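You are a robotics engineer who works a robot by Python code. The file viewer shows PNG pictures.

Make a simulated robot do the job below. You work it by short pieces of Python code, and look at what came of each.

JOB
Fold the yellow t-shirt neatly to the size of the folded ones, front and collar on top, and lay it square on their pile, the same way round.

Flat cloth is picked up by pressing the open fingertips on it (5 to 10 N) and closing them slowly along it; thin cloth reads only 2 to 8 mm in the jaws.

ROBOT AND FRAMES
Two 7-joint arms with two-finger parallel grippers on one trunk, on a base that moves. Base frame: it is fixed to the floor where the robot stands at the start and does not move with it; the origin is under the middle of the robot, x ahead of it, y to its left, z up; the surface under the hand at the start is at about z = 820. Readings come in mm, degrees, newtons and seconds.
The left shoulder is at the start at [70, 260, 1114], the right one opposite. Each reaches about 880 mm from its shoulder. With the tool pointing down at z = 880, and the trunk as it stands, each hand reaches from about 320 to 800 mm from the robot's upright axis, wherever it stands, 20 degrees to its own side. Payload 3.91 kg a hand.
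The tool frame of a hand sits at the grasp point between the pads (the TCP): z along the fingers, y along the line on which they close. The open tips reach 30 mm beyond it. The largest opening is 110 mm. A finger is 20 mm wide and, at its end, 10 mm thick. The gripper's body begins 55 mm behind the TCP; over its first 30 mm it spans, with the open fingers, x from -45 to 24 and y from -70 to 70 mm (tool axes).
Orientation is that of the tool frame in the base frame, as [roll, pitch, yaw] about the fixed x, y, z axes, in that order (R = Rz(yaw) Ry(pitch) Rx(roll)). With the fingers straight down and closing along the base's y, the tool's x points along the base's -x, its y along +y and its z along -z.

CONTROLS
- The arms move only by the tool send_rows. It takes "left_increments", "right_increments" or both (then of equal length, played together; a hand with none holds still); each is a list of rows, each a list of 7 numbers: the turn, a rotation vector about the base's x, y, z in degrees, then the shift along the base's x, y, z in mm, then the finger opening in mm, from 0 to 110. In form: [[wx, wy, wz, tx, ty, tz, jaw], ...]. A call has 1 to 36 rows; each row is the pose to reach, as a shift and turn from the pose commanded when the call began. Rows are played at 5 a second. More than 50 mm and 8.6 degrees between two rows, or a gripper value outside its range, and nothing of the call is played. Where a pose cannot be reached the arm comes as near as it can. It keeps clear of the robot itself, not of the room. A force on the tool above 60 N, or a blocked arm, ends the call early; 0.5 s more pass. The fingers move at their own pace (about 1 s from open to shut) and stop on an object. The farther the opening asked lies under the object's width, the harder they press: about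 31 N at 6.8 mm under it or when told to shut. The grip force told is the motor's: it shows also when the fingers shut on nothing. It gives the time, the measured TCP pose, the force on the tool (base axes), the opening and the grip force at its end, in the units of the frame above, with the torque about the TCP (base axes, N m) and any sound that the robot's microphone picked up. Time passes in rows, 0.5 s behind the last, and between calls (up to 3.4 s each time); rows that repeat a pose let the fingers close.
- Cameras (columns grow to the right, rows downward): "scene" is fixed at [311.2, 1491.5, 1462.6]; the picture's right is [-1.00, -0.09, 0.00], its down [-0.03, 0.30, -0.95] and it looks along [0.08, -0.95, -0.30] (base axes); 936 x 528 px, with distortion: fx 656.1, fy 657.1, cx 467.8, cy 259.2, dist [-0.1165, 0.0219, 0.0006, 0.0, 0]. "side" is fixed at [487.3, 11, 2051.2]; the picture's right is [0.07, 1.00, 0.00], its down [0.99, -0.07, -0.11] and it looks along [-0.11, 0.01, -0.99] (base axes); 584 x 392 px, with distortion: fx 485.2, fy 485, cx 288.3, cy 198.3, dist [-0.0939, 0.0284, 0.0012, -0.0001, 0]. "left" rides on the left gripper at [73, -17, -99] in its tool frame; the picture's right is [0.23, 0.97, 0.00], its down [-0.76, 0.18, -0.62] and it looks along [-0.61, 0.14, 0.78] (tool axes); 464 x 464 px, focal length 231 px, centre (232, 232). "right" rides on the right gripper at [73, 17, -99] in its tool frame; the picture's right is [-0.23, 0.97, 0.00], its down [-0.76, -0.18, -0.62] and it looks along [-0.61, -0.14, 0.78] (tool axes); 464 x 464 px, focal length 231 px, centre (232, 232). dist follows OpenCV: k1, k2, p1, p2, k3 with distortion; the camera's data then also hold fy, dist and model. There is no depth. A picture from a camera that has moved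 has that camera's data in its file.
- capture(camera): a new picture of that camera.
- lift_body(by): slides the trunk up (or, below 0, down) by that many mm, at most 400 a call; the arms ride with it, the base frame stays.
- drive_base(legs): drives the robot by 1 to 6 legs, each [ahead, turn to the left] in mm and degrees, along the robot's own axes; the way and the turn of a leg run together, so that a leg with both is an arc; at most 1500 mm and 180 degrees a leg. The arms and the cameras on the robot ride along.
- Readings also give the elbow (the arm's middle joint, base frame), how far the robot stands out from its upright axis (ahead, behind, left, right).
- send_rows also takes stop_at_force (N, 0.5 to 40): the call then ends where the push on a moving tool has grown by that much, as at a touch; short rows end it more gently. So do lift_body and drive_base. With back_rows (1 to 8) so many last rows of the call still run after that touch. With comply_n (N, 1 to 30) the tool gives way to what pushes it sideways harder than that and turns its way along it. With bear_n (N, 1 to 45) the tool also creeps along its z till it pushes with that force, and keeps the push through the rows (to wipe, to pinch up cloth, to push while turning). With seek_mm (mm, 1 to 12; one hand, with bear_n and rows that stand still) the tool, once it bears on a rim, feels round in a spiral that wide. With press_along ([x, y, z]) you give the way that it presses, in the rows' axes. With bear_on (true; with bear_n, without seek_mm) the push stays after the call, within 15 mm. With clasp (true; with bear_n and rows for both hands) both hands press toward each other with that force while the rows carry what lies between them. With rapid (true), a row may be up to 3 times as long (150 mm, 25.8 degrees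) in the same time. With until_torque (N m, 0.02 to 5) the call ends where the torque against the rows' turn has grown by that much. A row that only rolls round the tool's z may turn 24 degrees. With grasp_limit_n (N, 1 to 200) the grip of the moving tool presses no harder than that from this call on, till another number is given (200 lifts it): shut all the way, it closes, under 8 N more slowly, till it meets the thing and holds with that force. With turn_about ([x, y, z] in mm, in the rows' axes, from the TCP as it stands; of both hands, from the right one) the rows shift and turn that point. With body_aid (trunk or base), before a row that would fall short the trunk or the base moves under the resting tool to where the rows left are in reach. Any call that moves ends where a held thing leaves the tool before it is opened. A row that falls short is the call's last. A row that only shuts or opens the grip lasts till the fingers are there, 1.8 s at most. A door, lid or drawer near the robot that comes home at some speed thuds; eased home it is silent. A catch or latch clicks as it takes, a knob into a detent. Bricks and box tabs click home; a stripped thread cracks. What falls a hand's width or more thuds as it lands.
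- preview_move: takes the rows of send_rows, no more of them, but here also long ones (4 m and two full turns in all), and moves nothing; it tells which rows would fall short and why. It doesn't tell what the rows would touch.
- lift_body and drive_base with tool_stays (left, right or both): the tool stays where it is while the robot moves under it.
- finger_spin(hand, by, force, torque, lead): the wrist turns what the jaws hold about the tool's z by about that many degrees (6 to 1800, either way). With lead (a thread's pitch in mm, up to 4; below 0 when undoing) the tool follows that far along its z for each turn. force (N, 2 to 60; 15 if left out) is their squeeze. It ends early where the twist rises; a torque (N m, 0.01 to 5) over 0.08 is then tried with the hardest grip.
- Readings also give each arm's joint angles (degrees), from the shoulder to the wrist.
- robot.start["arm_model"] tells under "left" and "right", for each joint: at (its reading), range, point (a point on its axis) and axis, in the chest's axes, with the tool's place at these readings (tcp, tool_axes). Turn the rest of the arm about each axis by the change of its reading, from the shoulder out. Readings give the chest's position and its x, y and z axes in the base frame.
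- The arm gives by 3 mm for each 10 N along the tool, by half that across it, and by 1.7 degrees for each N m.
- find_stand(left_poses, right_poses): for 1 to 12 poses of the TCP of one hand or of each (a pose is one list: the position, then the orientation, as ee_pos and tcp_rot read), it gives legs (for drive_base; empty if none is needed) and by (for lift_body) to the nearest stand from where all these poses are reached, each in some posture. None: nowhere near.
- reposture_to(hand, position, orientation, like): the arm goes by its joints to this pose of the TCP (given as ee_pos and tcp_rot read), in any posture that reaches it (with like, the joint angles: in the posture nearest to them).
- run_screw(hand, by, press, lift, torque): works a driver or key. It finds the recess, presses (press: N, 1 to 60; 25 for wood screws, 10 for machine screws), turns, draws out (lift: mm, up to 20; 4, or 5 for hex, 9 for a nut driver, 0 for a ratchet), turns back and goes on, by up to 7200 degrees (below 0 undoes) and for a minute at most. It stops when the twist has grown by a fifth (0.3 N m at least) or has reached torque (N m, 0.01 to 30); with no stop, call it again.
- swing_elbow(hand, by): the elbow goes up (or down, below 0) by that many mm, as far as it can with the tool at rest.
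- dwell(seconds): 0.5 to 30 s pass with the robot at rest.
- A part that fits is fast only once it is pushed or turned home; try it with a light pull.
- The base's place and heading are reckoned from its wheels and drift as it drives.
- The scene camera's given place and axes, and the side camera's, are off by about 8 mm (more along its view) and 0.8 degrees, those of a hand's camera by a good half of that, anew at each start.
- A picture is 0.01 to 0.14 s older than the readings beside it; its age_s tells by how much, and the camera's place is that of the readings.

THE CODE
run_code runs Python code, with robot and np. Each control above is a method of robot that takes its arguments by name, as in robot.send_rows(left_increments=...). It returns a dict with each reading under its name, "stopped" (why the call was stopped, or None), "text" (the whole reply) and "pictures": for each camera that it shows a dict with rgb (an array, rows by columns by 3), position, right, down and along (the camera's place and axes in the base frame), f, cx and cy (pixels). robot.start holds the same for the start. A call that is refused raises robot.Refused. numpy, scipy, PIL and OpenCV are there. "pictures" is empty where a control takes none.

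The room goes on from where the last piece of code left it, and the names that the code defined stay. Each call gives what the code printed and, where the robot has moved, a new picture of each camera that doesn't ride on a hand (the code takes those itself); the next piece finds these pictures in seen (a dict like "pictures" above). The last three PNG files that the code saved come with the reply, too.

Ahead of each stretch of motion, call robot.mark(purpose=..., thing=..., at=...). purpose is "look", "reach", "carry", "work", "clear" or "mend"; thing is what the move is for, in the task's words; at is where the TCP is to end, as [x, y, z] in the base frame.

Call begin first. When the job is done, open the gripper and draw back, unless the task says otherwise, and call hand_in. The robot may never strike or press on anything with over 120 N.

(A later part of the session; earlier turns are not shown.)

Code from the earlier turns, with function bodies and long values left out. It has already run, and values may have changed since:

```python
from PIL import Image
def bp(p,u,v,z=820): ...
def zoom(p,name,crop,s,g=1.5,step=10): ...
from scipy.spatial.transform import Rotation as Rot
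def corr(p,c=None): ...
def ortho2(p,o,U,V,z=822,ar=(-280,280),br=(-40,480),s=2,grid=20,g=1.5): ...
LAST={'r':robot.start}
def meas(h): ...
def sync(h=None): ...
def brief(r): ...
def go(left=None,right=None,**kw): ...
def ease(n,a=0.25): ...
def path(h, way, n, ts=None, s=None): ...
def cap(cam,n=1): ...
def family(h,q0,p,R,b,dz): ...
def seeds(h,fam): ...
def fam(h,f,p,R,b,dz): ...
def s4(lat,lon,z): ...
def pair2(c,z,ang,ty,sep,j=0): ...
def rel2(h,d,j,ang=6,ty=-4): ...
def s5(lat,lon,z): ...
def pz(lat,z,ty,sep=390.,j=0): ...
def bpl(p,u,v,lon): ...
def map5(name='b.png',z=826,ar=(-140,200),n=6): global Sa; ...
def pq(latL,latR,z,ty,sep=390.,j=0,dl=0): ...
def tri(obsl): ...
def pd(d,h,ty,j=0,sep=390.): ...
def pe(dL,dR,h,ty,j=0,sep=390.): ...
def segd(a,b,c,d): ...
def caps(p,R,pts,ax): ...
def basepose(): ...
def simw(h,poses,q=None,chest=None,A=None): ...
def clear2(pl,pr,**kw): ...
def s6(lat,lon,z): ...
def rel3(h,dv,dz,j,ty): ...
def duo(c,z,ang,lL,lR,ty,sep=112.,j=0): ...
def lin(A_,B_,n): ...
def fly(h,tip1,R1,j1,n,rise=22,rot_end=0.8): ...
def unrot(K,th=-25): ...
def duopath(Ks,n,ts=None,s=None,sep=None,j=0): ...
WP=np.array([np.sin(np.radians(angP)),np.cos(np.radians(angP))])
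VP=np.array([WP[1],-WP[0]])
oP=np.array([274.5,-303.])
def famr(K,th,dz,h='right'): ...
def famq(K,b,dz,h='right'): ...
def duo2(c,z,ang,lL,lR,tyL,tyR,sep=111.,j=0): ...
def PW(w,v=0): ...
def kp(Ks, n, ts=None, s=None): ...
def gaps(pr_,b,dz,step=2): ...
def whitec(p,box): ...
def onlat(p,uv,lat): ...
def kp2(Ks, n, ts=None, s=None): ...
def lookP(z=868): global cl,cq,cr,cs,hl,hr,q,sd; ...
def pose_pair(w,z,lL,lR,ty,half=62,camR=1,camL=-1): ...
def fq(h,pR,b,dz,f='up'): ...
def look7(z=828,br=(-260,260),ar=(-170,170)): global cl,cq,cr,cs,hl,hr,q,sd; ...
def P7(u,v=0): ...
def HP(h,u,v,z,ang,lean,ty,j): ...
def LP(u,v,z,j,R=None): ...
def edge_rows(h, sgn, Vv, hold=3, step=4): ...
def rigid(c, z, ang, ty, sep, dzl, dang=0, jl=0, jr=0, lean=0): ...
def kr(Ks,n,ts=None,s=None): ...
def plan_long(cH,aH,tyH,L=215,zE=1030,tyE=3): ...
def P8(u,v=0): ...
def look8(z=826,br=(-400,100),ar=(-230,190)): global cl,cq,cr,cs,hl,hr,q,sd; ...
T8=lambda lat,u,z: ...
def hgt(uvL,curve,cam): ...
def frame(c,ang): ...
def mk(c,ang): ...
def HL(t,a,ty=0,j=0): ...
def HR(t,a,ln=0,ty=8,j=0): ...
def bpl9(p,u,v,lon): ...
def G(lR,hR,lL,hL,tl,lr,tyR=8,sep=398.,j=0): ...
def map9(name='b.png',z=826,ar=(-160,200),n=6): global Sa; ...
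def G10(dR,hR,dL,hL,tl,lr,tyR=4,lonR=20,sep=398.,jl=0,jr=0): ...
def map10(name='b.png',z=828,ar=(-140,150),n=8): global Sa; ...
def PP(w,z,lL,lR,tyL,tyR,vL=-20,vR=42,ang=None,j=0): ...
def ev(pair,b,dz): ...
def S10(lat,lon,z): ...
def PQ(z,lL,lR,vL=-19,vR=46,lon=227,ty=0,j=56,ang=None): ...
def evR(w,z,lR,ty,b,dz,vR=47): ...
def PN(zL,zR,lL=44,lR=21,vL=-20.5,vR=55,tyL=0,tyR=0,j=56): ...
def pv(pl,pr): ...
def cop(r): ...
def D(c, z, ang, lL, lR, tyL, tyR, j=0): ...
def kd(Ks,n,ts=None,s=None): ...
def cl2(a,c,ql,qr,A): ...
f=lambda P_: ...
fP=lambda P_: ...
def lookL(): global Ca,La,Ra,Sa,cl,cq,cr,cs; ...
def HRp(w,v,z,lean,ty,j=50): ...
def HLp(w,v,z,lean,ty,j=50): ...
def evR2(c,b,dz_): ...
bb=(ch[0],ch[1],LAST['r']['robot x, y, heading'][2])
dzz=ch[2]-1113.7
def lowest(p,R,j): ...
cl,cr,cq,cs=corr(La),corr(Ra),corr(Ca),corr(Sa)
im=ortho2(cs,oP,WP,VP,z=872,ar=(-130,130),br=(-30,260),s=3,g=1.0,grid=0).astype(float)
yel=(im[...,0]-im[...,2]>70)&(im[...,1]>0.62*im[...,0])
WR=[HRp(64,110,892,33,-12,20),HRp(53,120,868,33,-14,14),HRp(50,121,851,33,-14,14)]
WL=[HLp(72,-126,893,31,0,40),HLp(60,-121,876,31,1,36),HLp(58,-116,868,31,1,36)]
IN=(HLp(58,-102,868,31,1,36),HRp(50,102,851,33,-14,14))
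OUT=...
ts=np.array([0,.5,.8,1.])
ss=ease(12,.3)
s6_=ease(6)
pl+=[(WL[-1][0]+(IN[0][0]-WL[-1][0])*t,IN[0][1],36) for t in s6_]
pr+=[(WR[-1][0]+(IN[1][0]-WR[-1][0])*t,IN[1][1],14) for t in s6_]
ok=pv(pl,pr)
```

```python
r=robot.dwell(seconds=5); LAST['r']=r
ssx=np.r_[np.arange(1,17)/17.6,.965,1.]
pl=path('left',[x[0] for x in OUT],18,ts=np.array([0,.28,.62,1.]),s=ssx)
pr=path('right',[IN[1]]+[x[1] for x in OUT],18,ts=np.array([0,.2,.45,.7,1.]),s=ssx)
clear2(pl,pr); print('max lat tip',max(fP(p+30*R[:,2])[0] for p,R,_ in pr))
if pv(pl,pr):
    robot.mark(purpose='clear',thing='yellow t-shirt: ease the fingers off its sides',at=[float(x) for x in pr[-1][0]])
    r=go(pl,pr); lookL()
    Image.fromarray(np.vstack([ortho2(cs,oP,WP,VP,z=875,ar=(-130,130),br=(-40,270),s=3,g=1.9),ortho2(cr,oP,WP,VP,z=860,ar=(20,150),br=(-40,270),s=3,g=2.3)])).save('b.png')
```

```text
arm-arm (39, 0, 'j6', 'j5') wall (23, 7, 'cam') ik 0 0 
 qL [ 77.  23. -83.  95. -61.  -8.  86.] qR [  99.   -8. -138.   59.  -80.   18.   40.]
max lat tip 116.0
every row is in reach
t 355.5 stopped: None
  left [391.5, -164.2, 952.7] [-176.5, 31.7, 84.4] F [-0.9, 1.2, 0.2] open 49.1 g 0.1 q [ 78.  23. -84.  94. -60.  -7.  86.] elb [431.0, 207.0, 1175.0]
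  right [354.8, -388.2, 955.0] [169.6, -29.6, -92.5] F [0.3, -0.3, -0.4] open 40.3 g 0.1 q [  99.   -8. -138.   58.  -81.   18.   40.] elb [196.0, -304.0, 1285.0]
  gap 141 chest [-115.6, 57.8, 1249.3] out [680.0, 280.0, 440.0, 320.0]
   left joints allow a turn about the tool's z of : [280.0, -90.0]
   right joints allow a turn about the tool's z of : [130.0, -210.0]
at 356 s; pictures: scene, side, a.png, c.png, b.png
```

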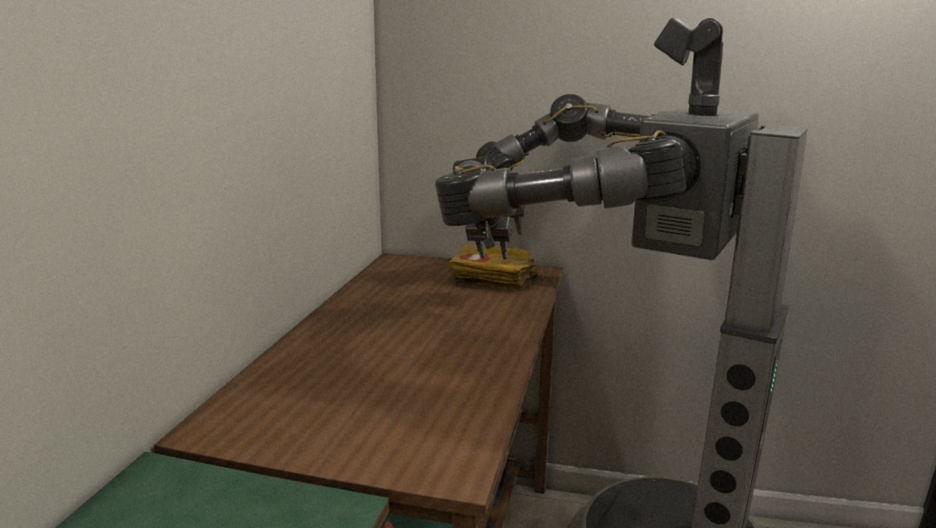

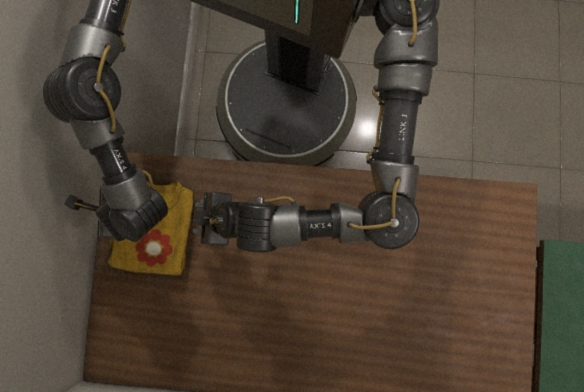

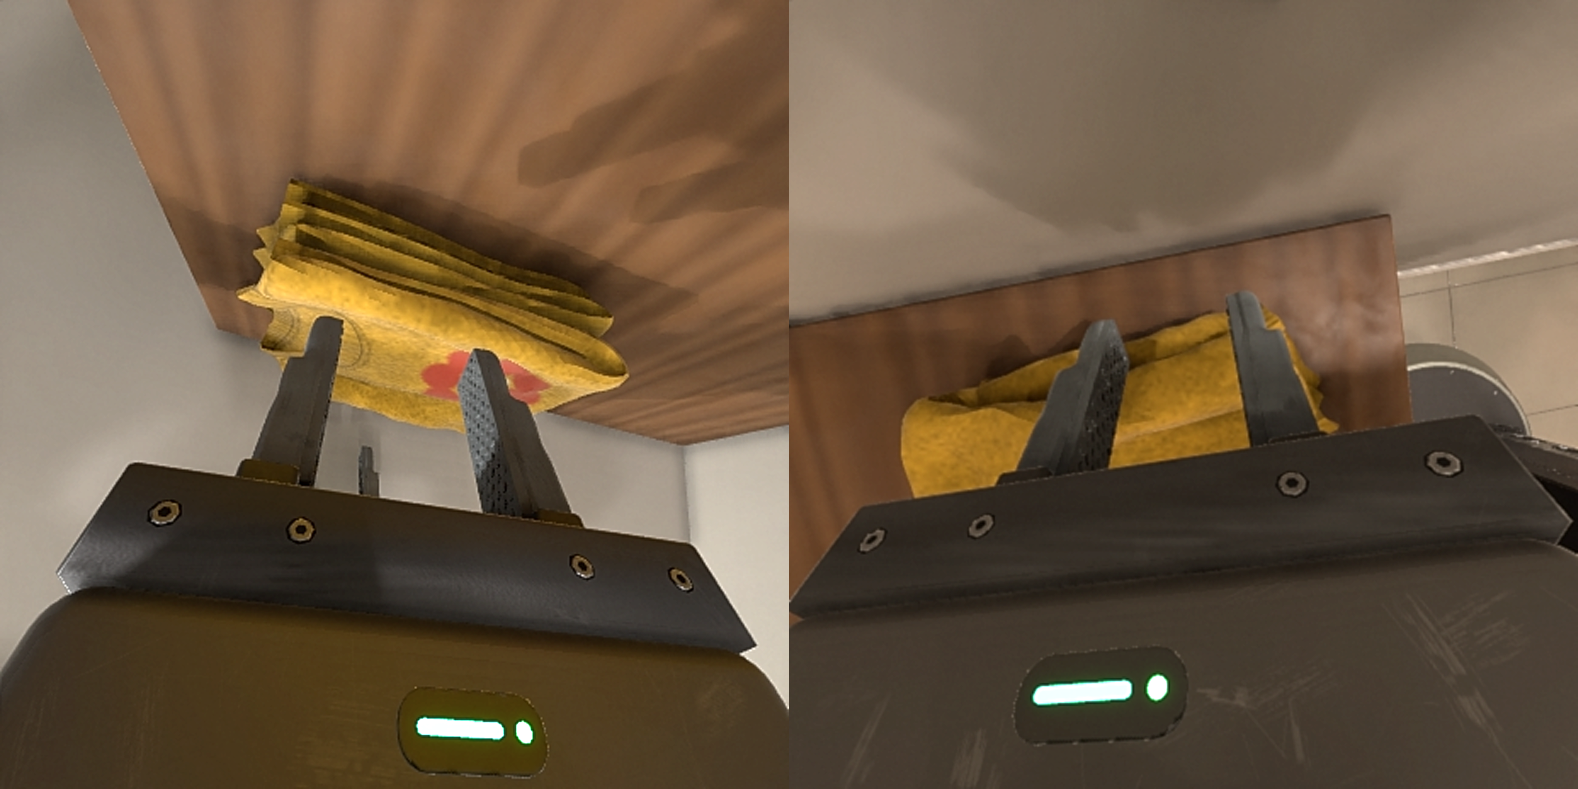

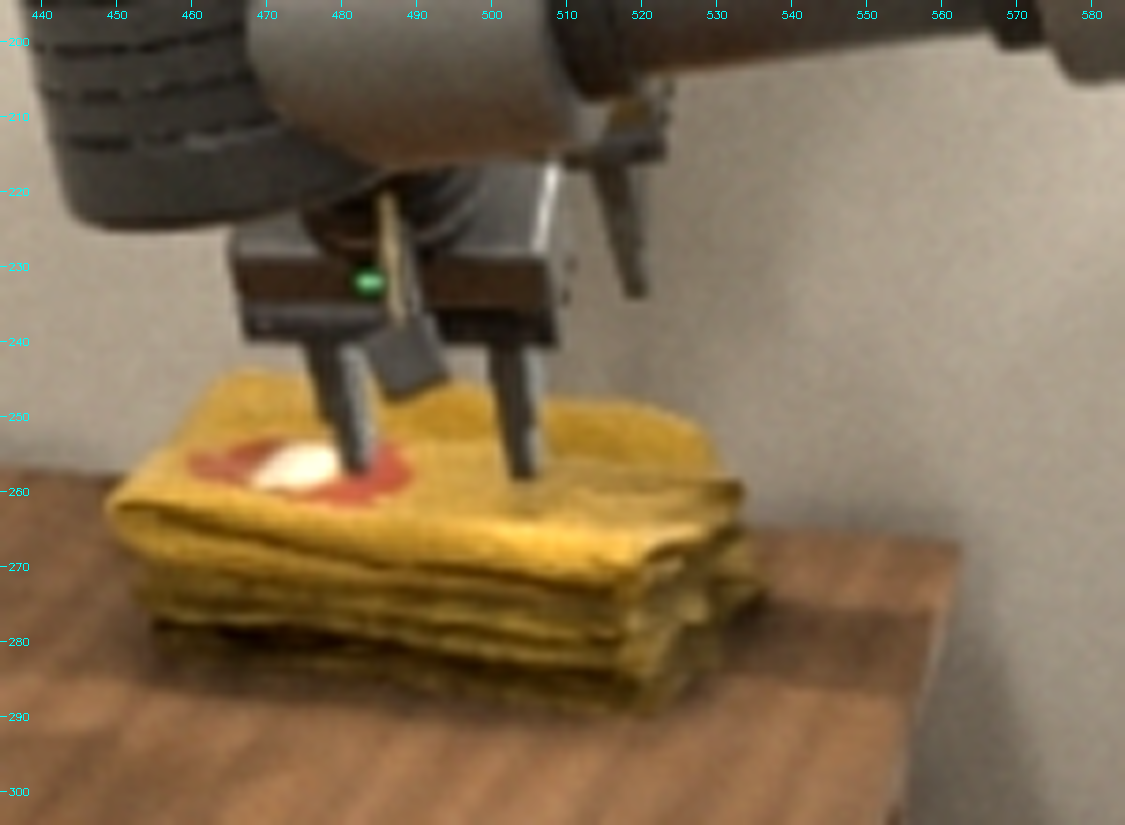

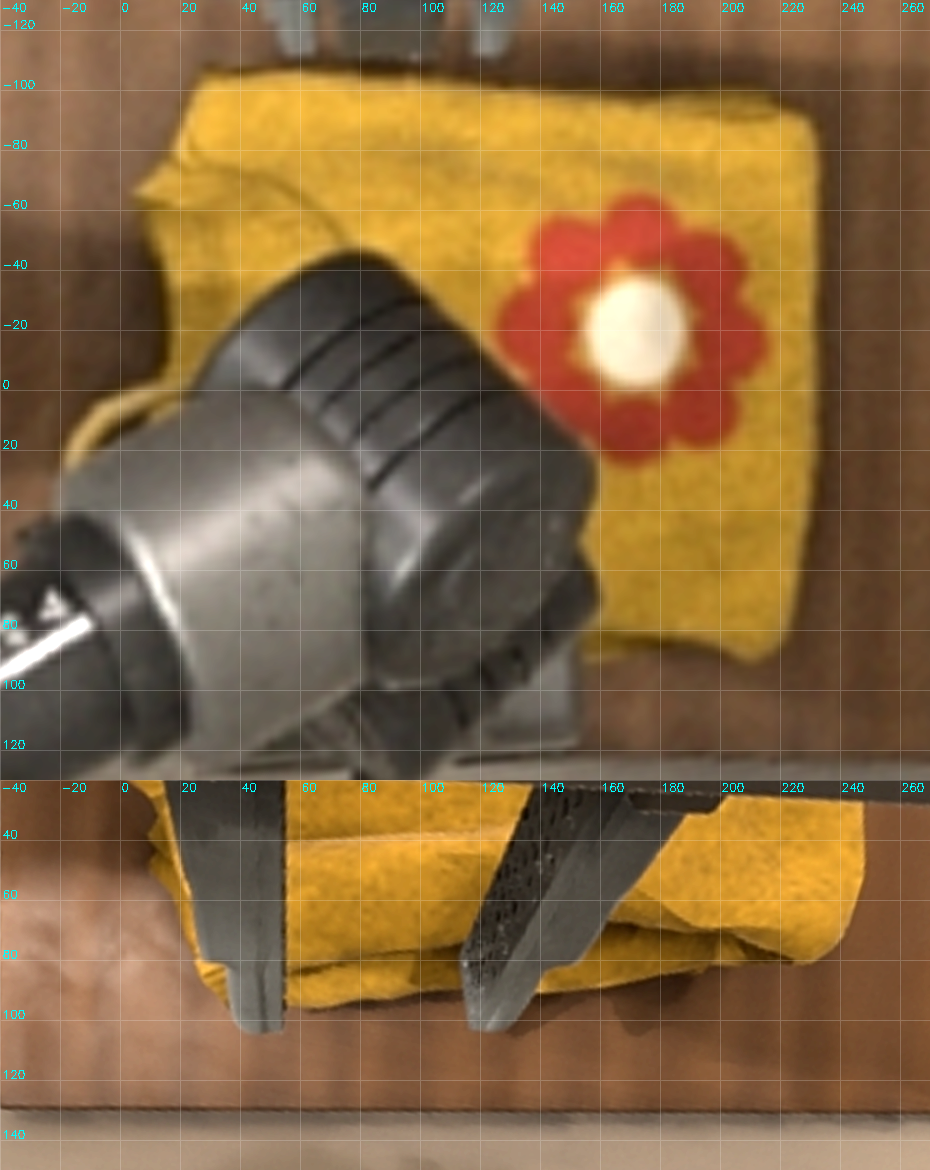

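```python
ch=np.array(LAST['r']['chest position']); Rz=Rot.from_euler('z',32,degrees=True).as_matrix(); c0=np.r_[ch[:2],0]
robot.mark(purpose='clear',thing='yellow t-shirt: draw back from the pile',at=[float(x) for x in c0+Rz@(meas('right')[0]-c0)])
r=robot.drive_base(legs=[[0,32]]); LAST['r']=r; sync(); brief(r)
Ca=cap('scene',16); Sa=cap('side',16); cq,cs=corr(Ca),corr(Sa)
Image.fromarray(ortho2(cs,oP,WP,VP,z=872,ar=(-140,130),br=(-40,270),s=3.6,g=1.8)).save('b.png'); zoom(Ca,'c.png',(435,228,550,302),11,2.0)
```

```text
t 358.1 stopped: None
  left [432.5, 133.2, 952.4] [-176.4, 31.8, 115.9] F [-1.1, -0.1, 0.0] open 49.1 g 0.1 q [ 77.  23. -84.  95. -60.  -7.  86.] elb [273.0, 472.0, 1174.0]
  right [518.7, -77.2, 954.7] [169.6, -29.4, -61.1] F [0.0, 0.0, -0.4] open 40.3 g 0.0 q [  99.   -8. -138.   58.  -81.   18.   39.] elb [339.0, -88.0, 1285.0]
  gap 375 chest [-115.4, 57.6, 1249.3] out [680.0, 280.0, 440.0, 320.0]
at 358 s; pictures: scene, side, b.png, c.png
```

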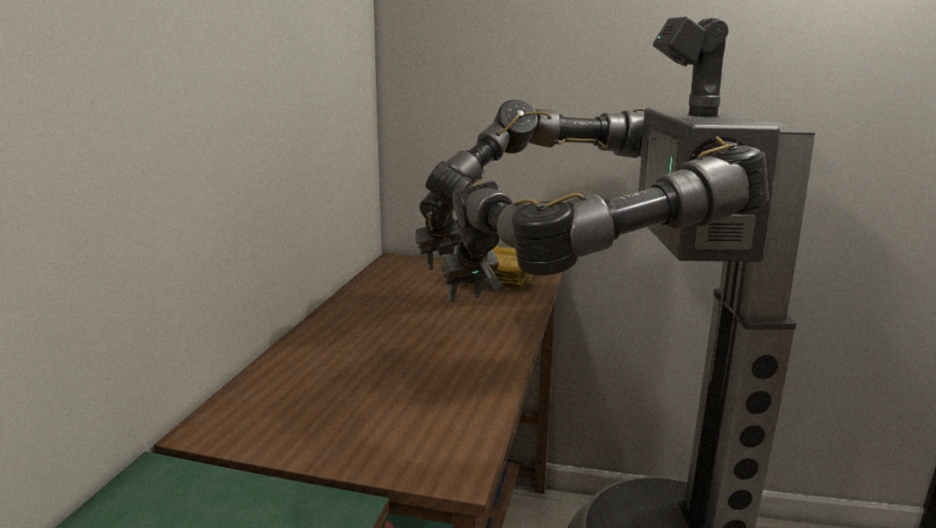

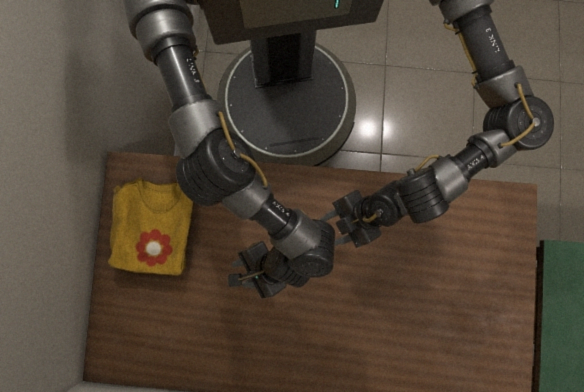

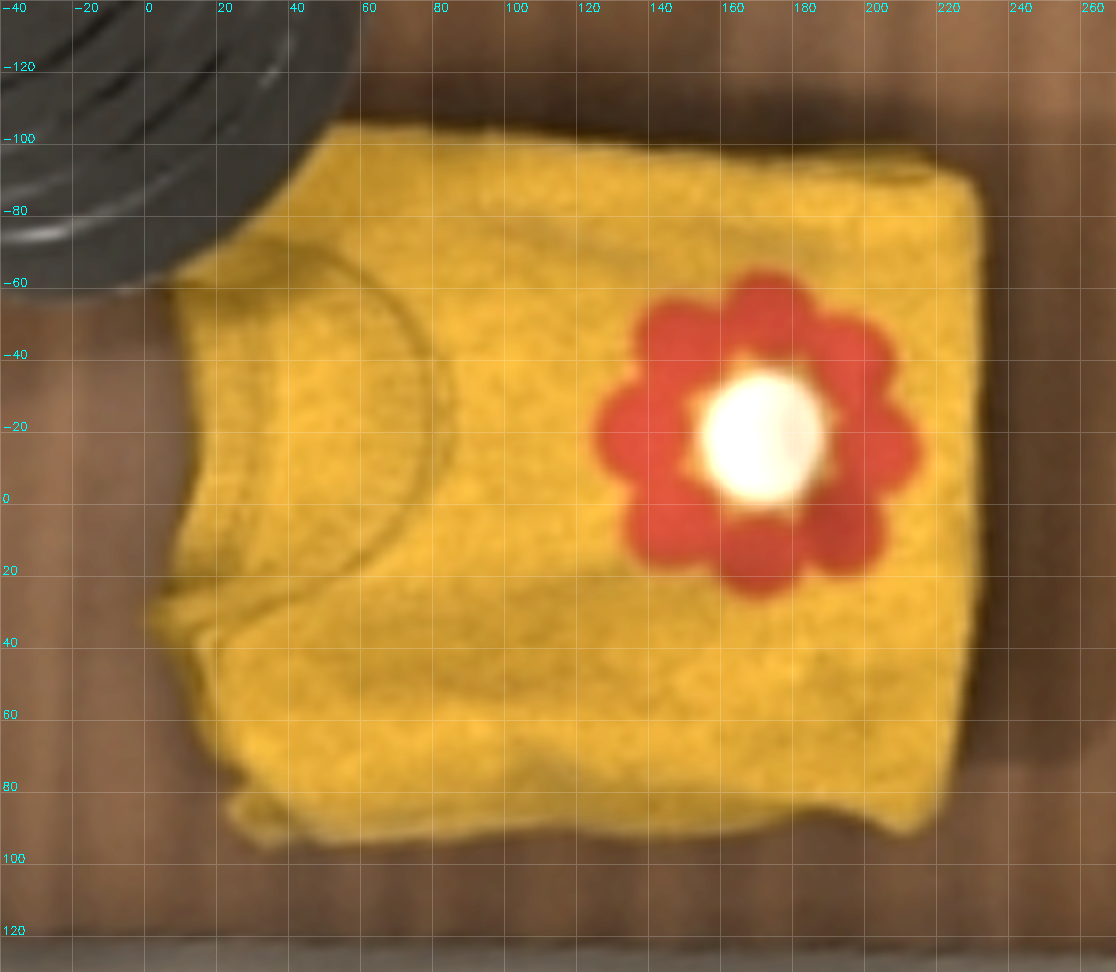

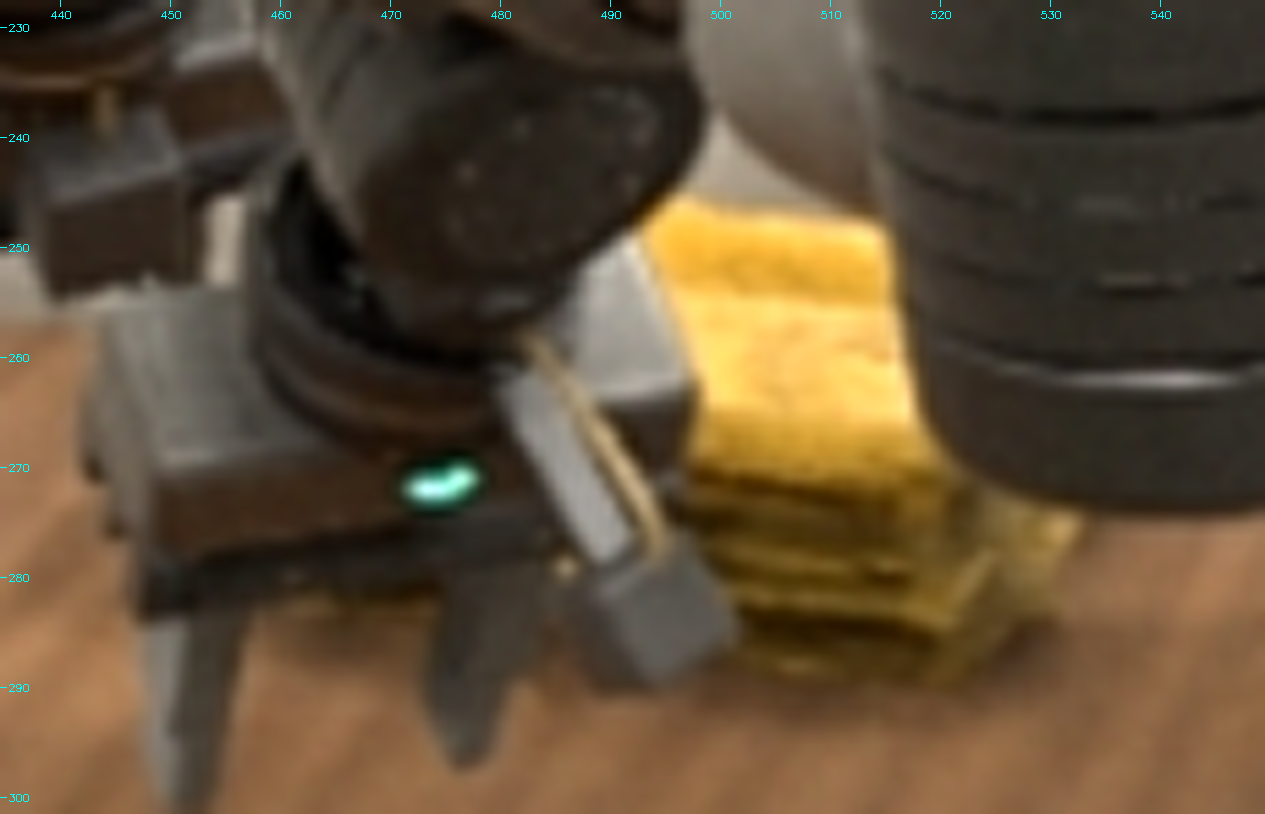

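```python
from PIL import Image
for cam in ("side","scene"):
    r = robot.capture(camera=cam)
    p = r["pictures"][cam]
    im = Image.fromarray(np.asarray(p["rgb"]).astype("uint8"))
    im = im.resize((im.width*2, im.height*2), Image.LANCZOS)
    im.save(f"final_{cam}.png")
print(r["text"][:800])
```

```text
taken
at 358 s; pictures: final_side.png, final_scene.png
```

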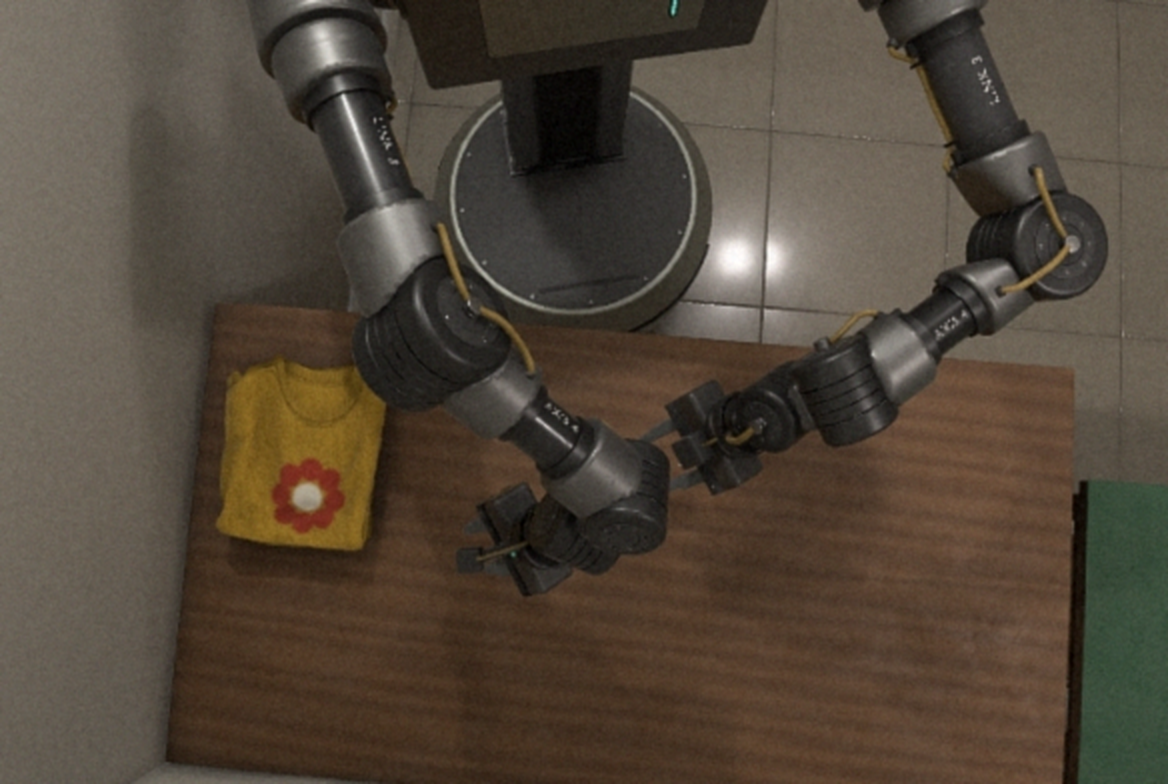

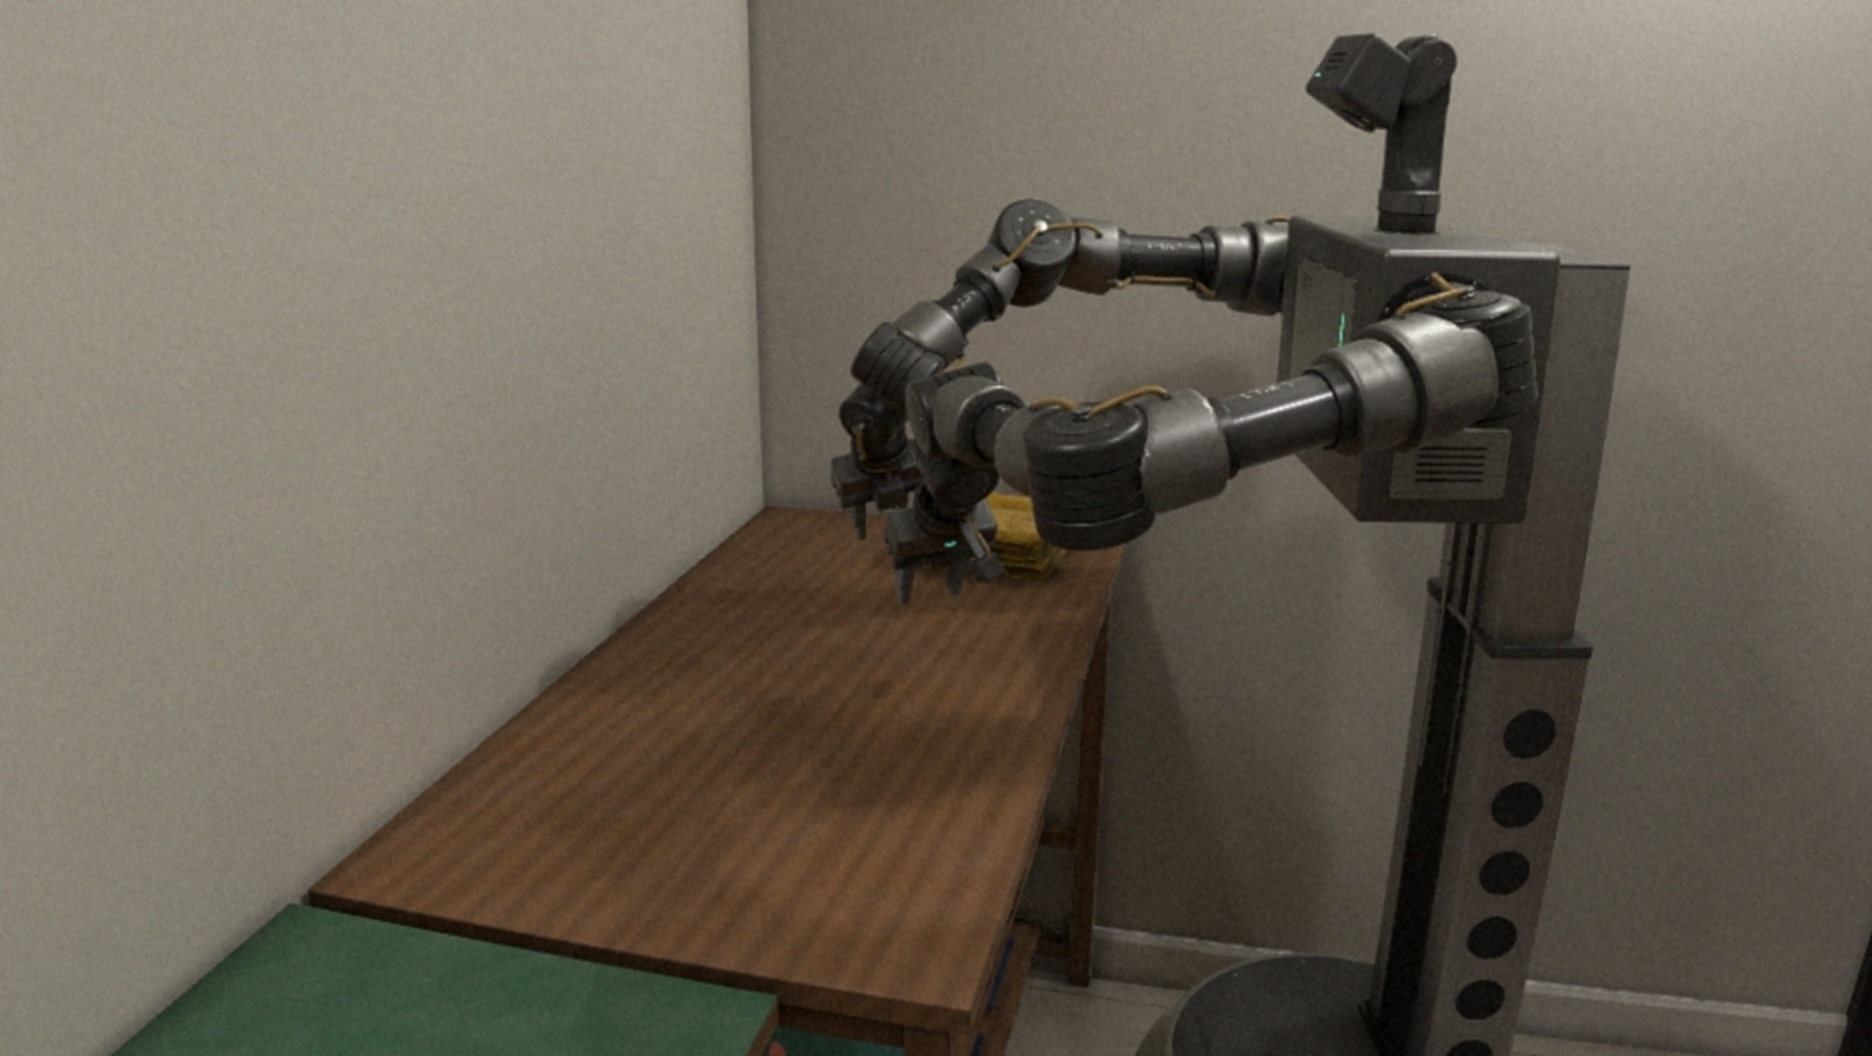

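Request:
hand_in()

```text
Handed in.
```

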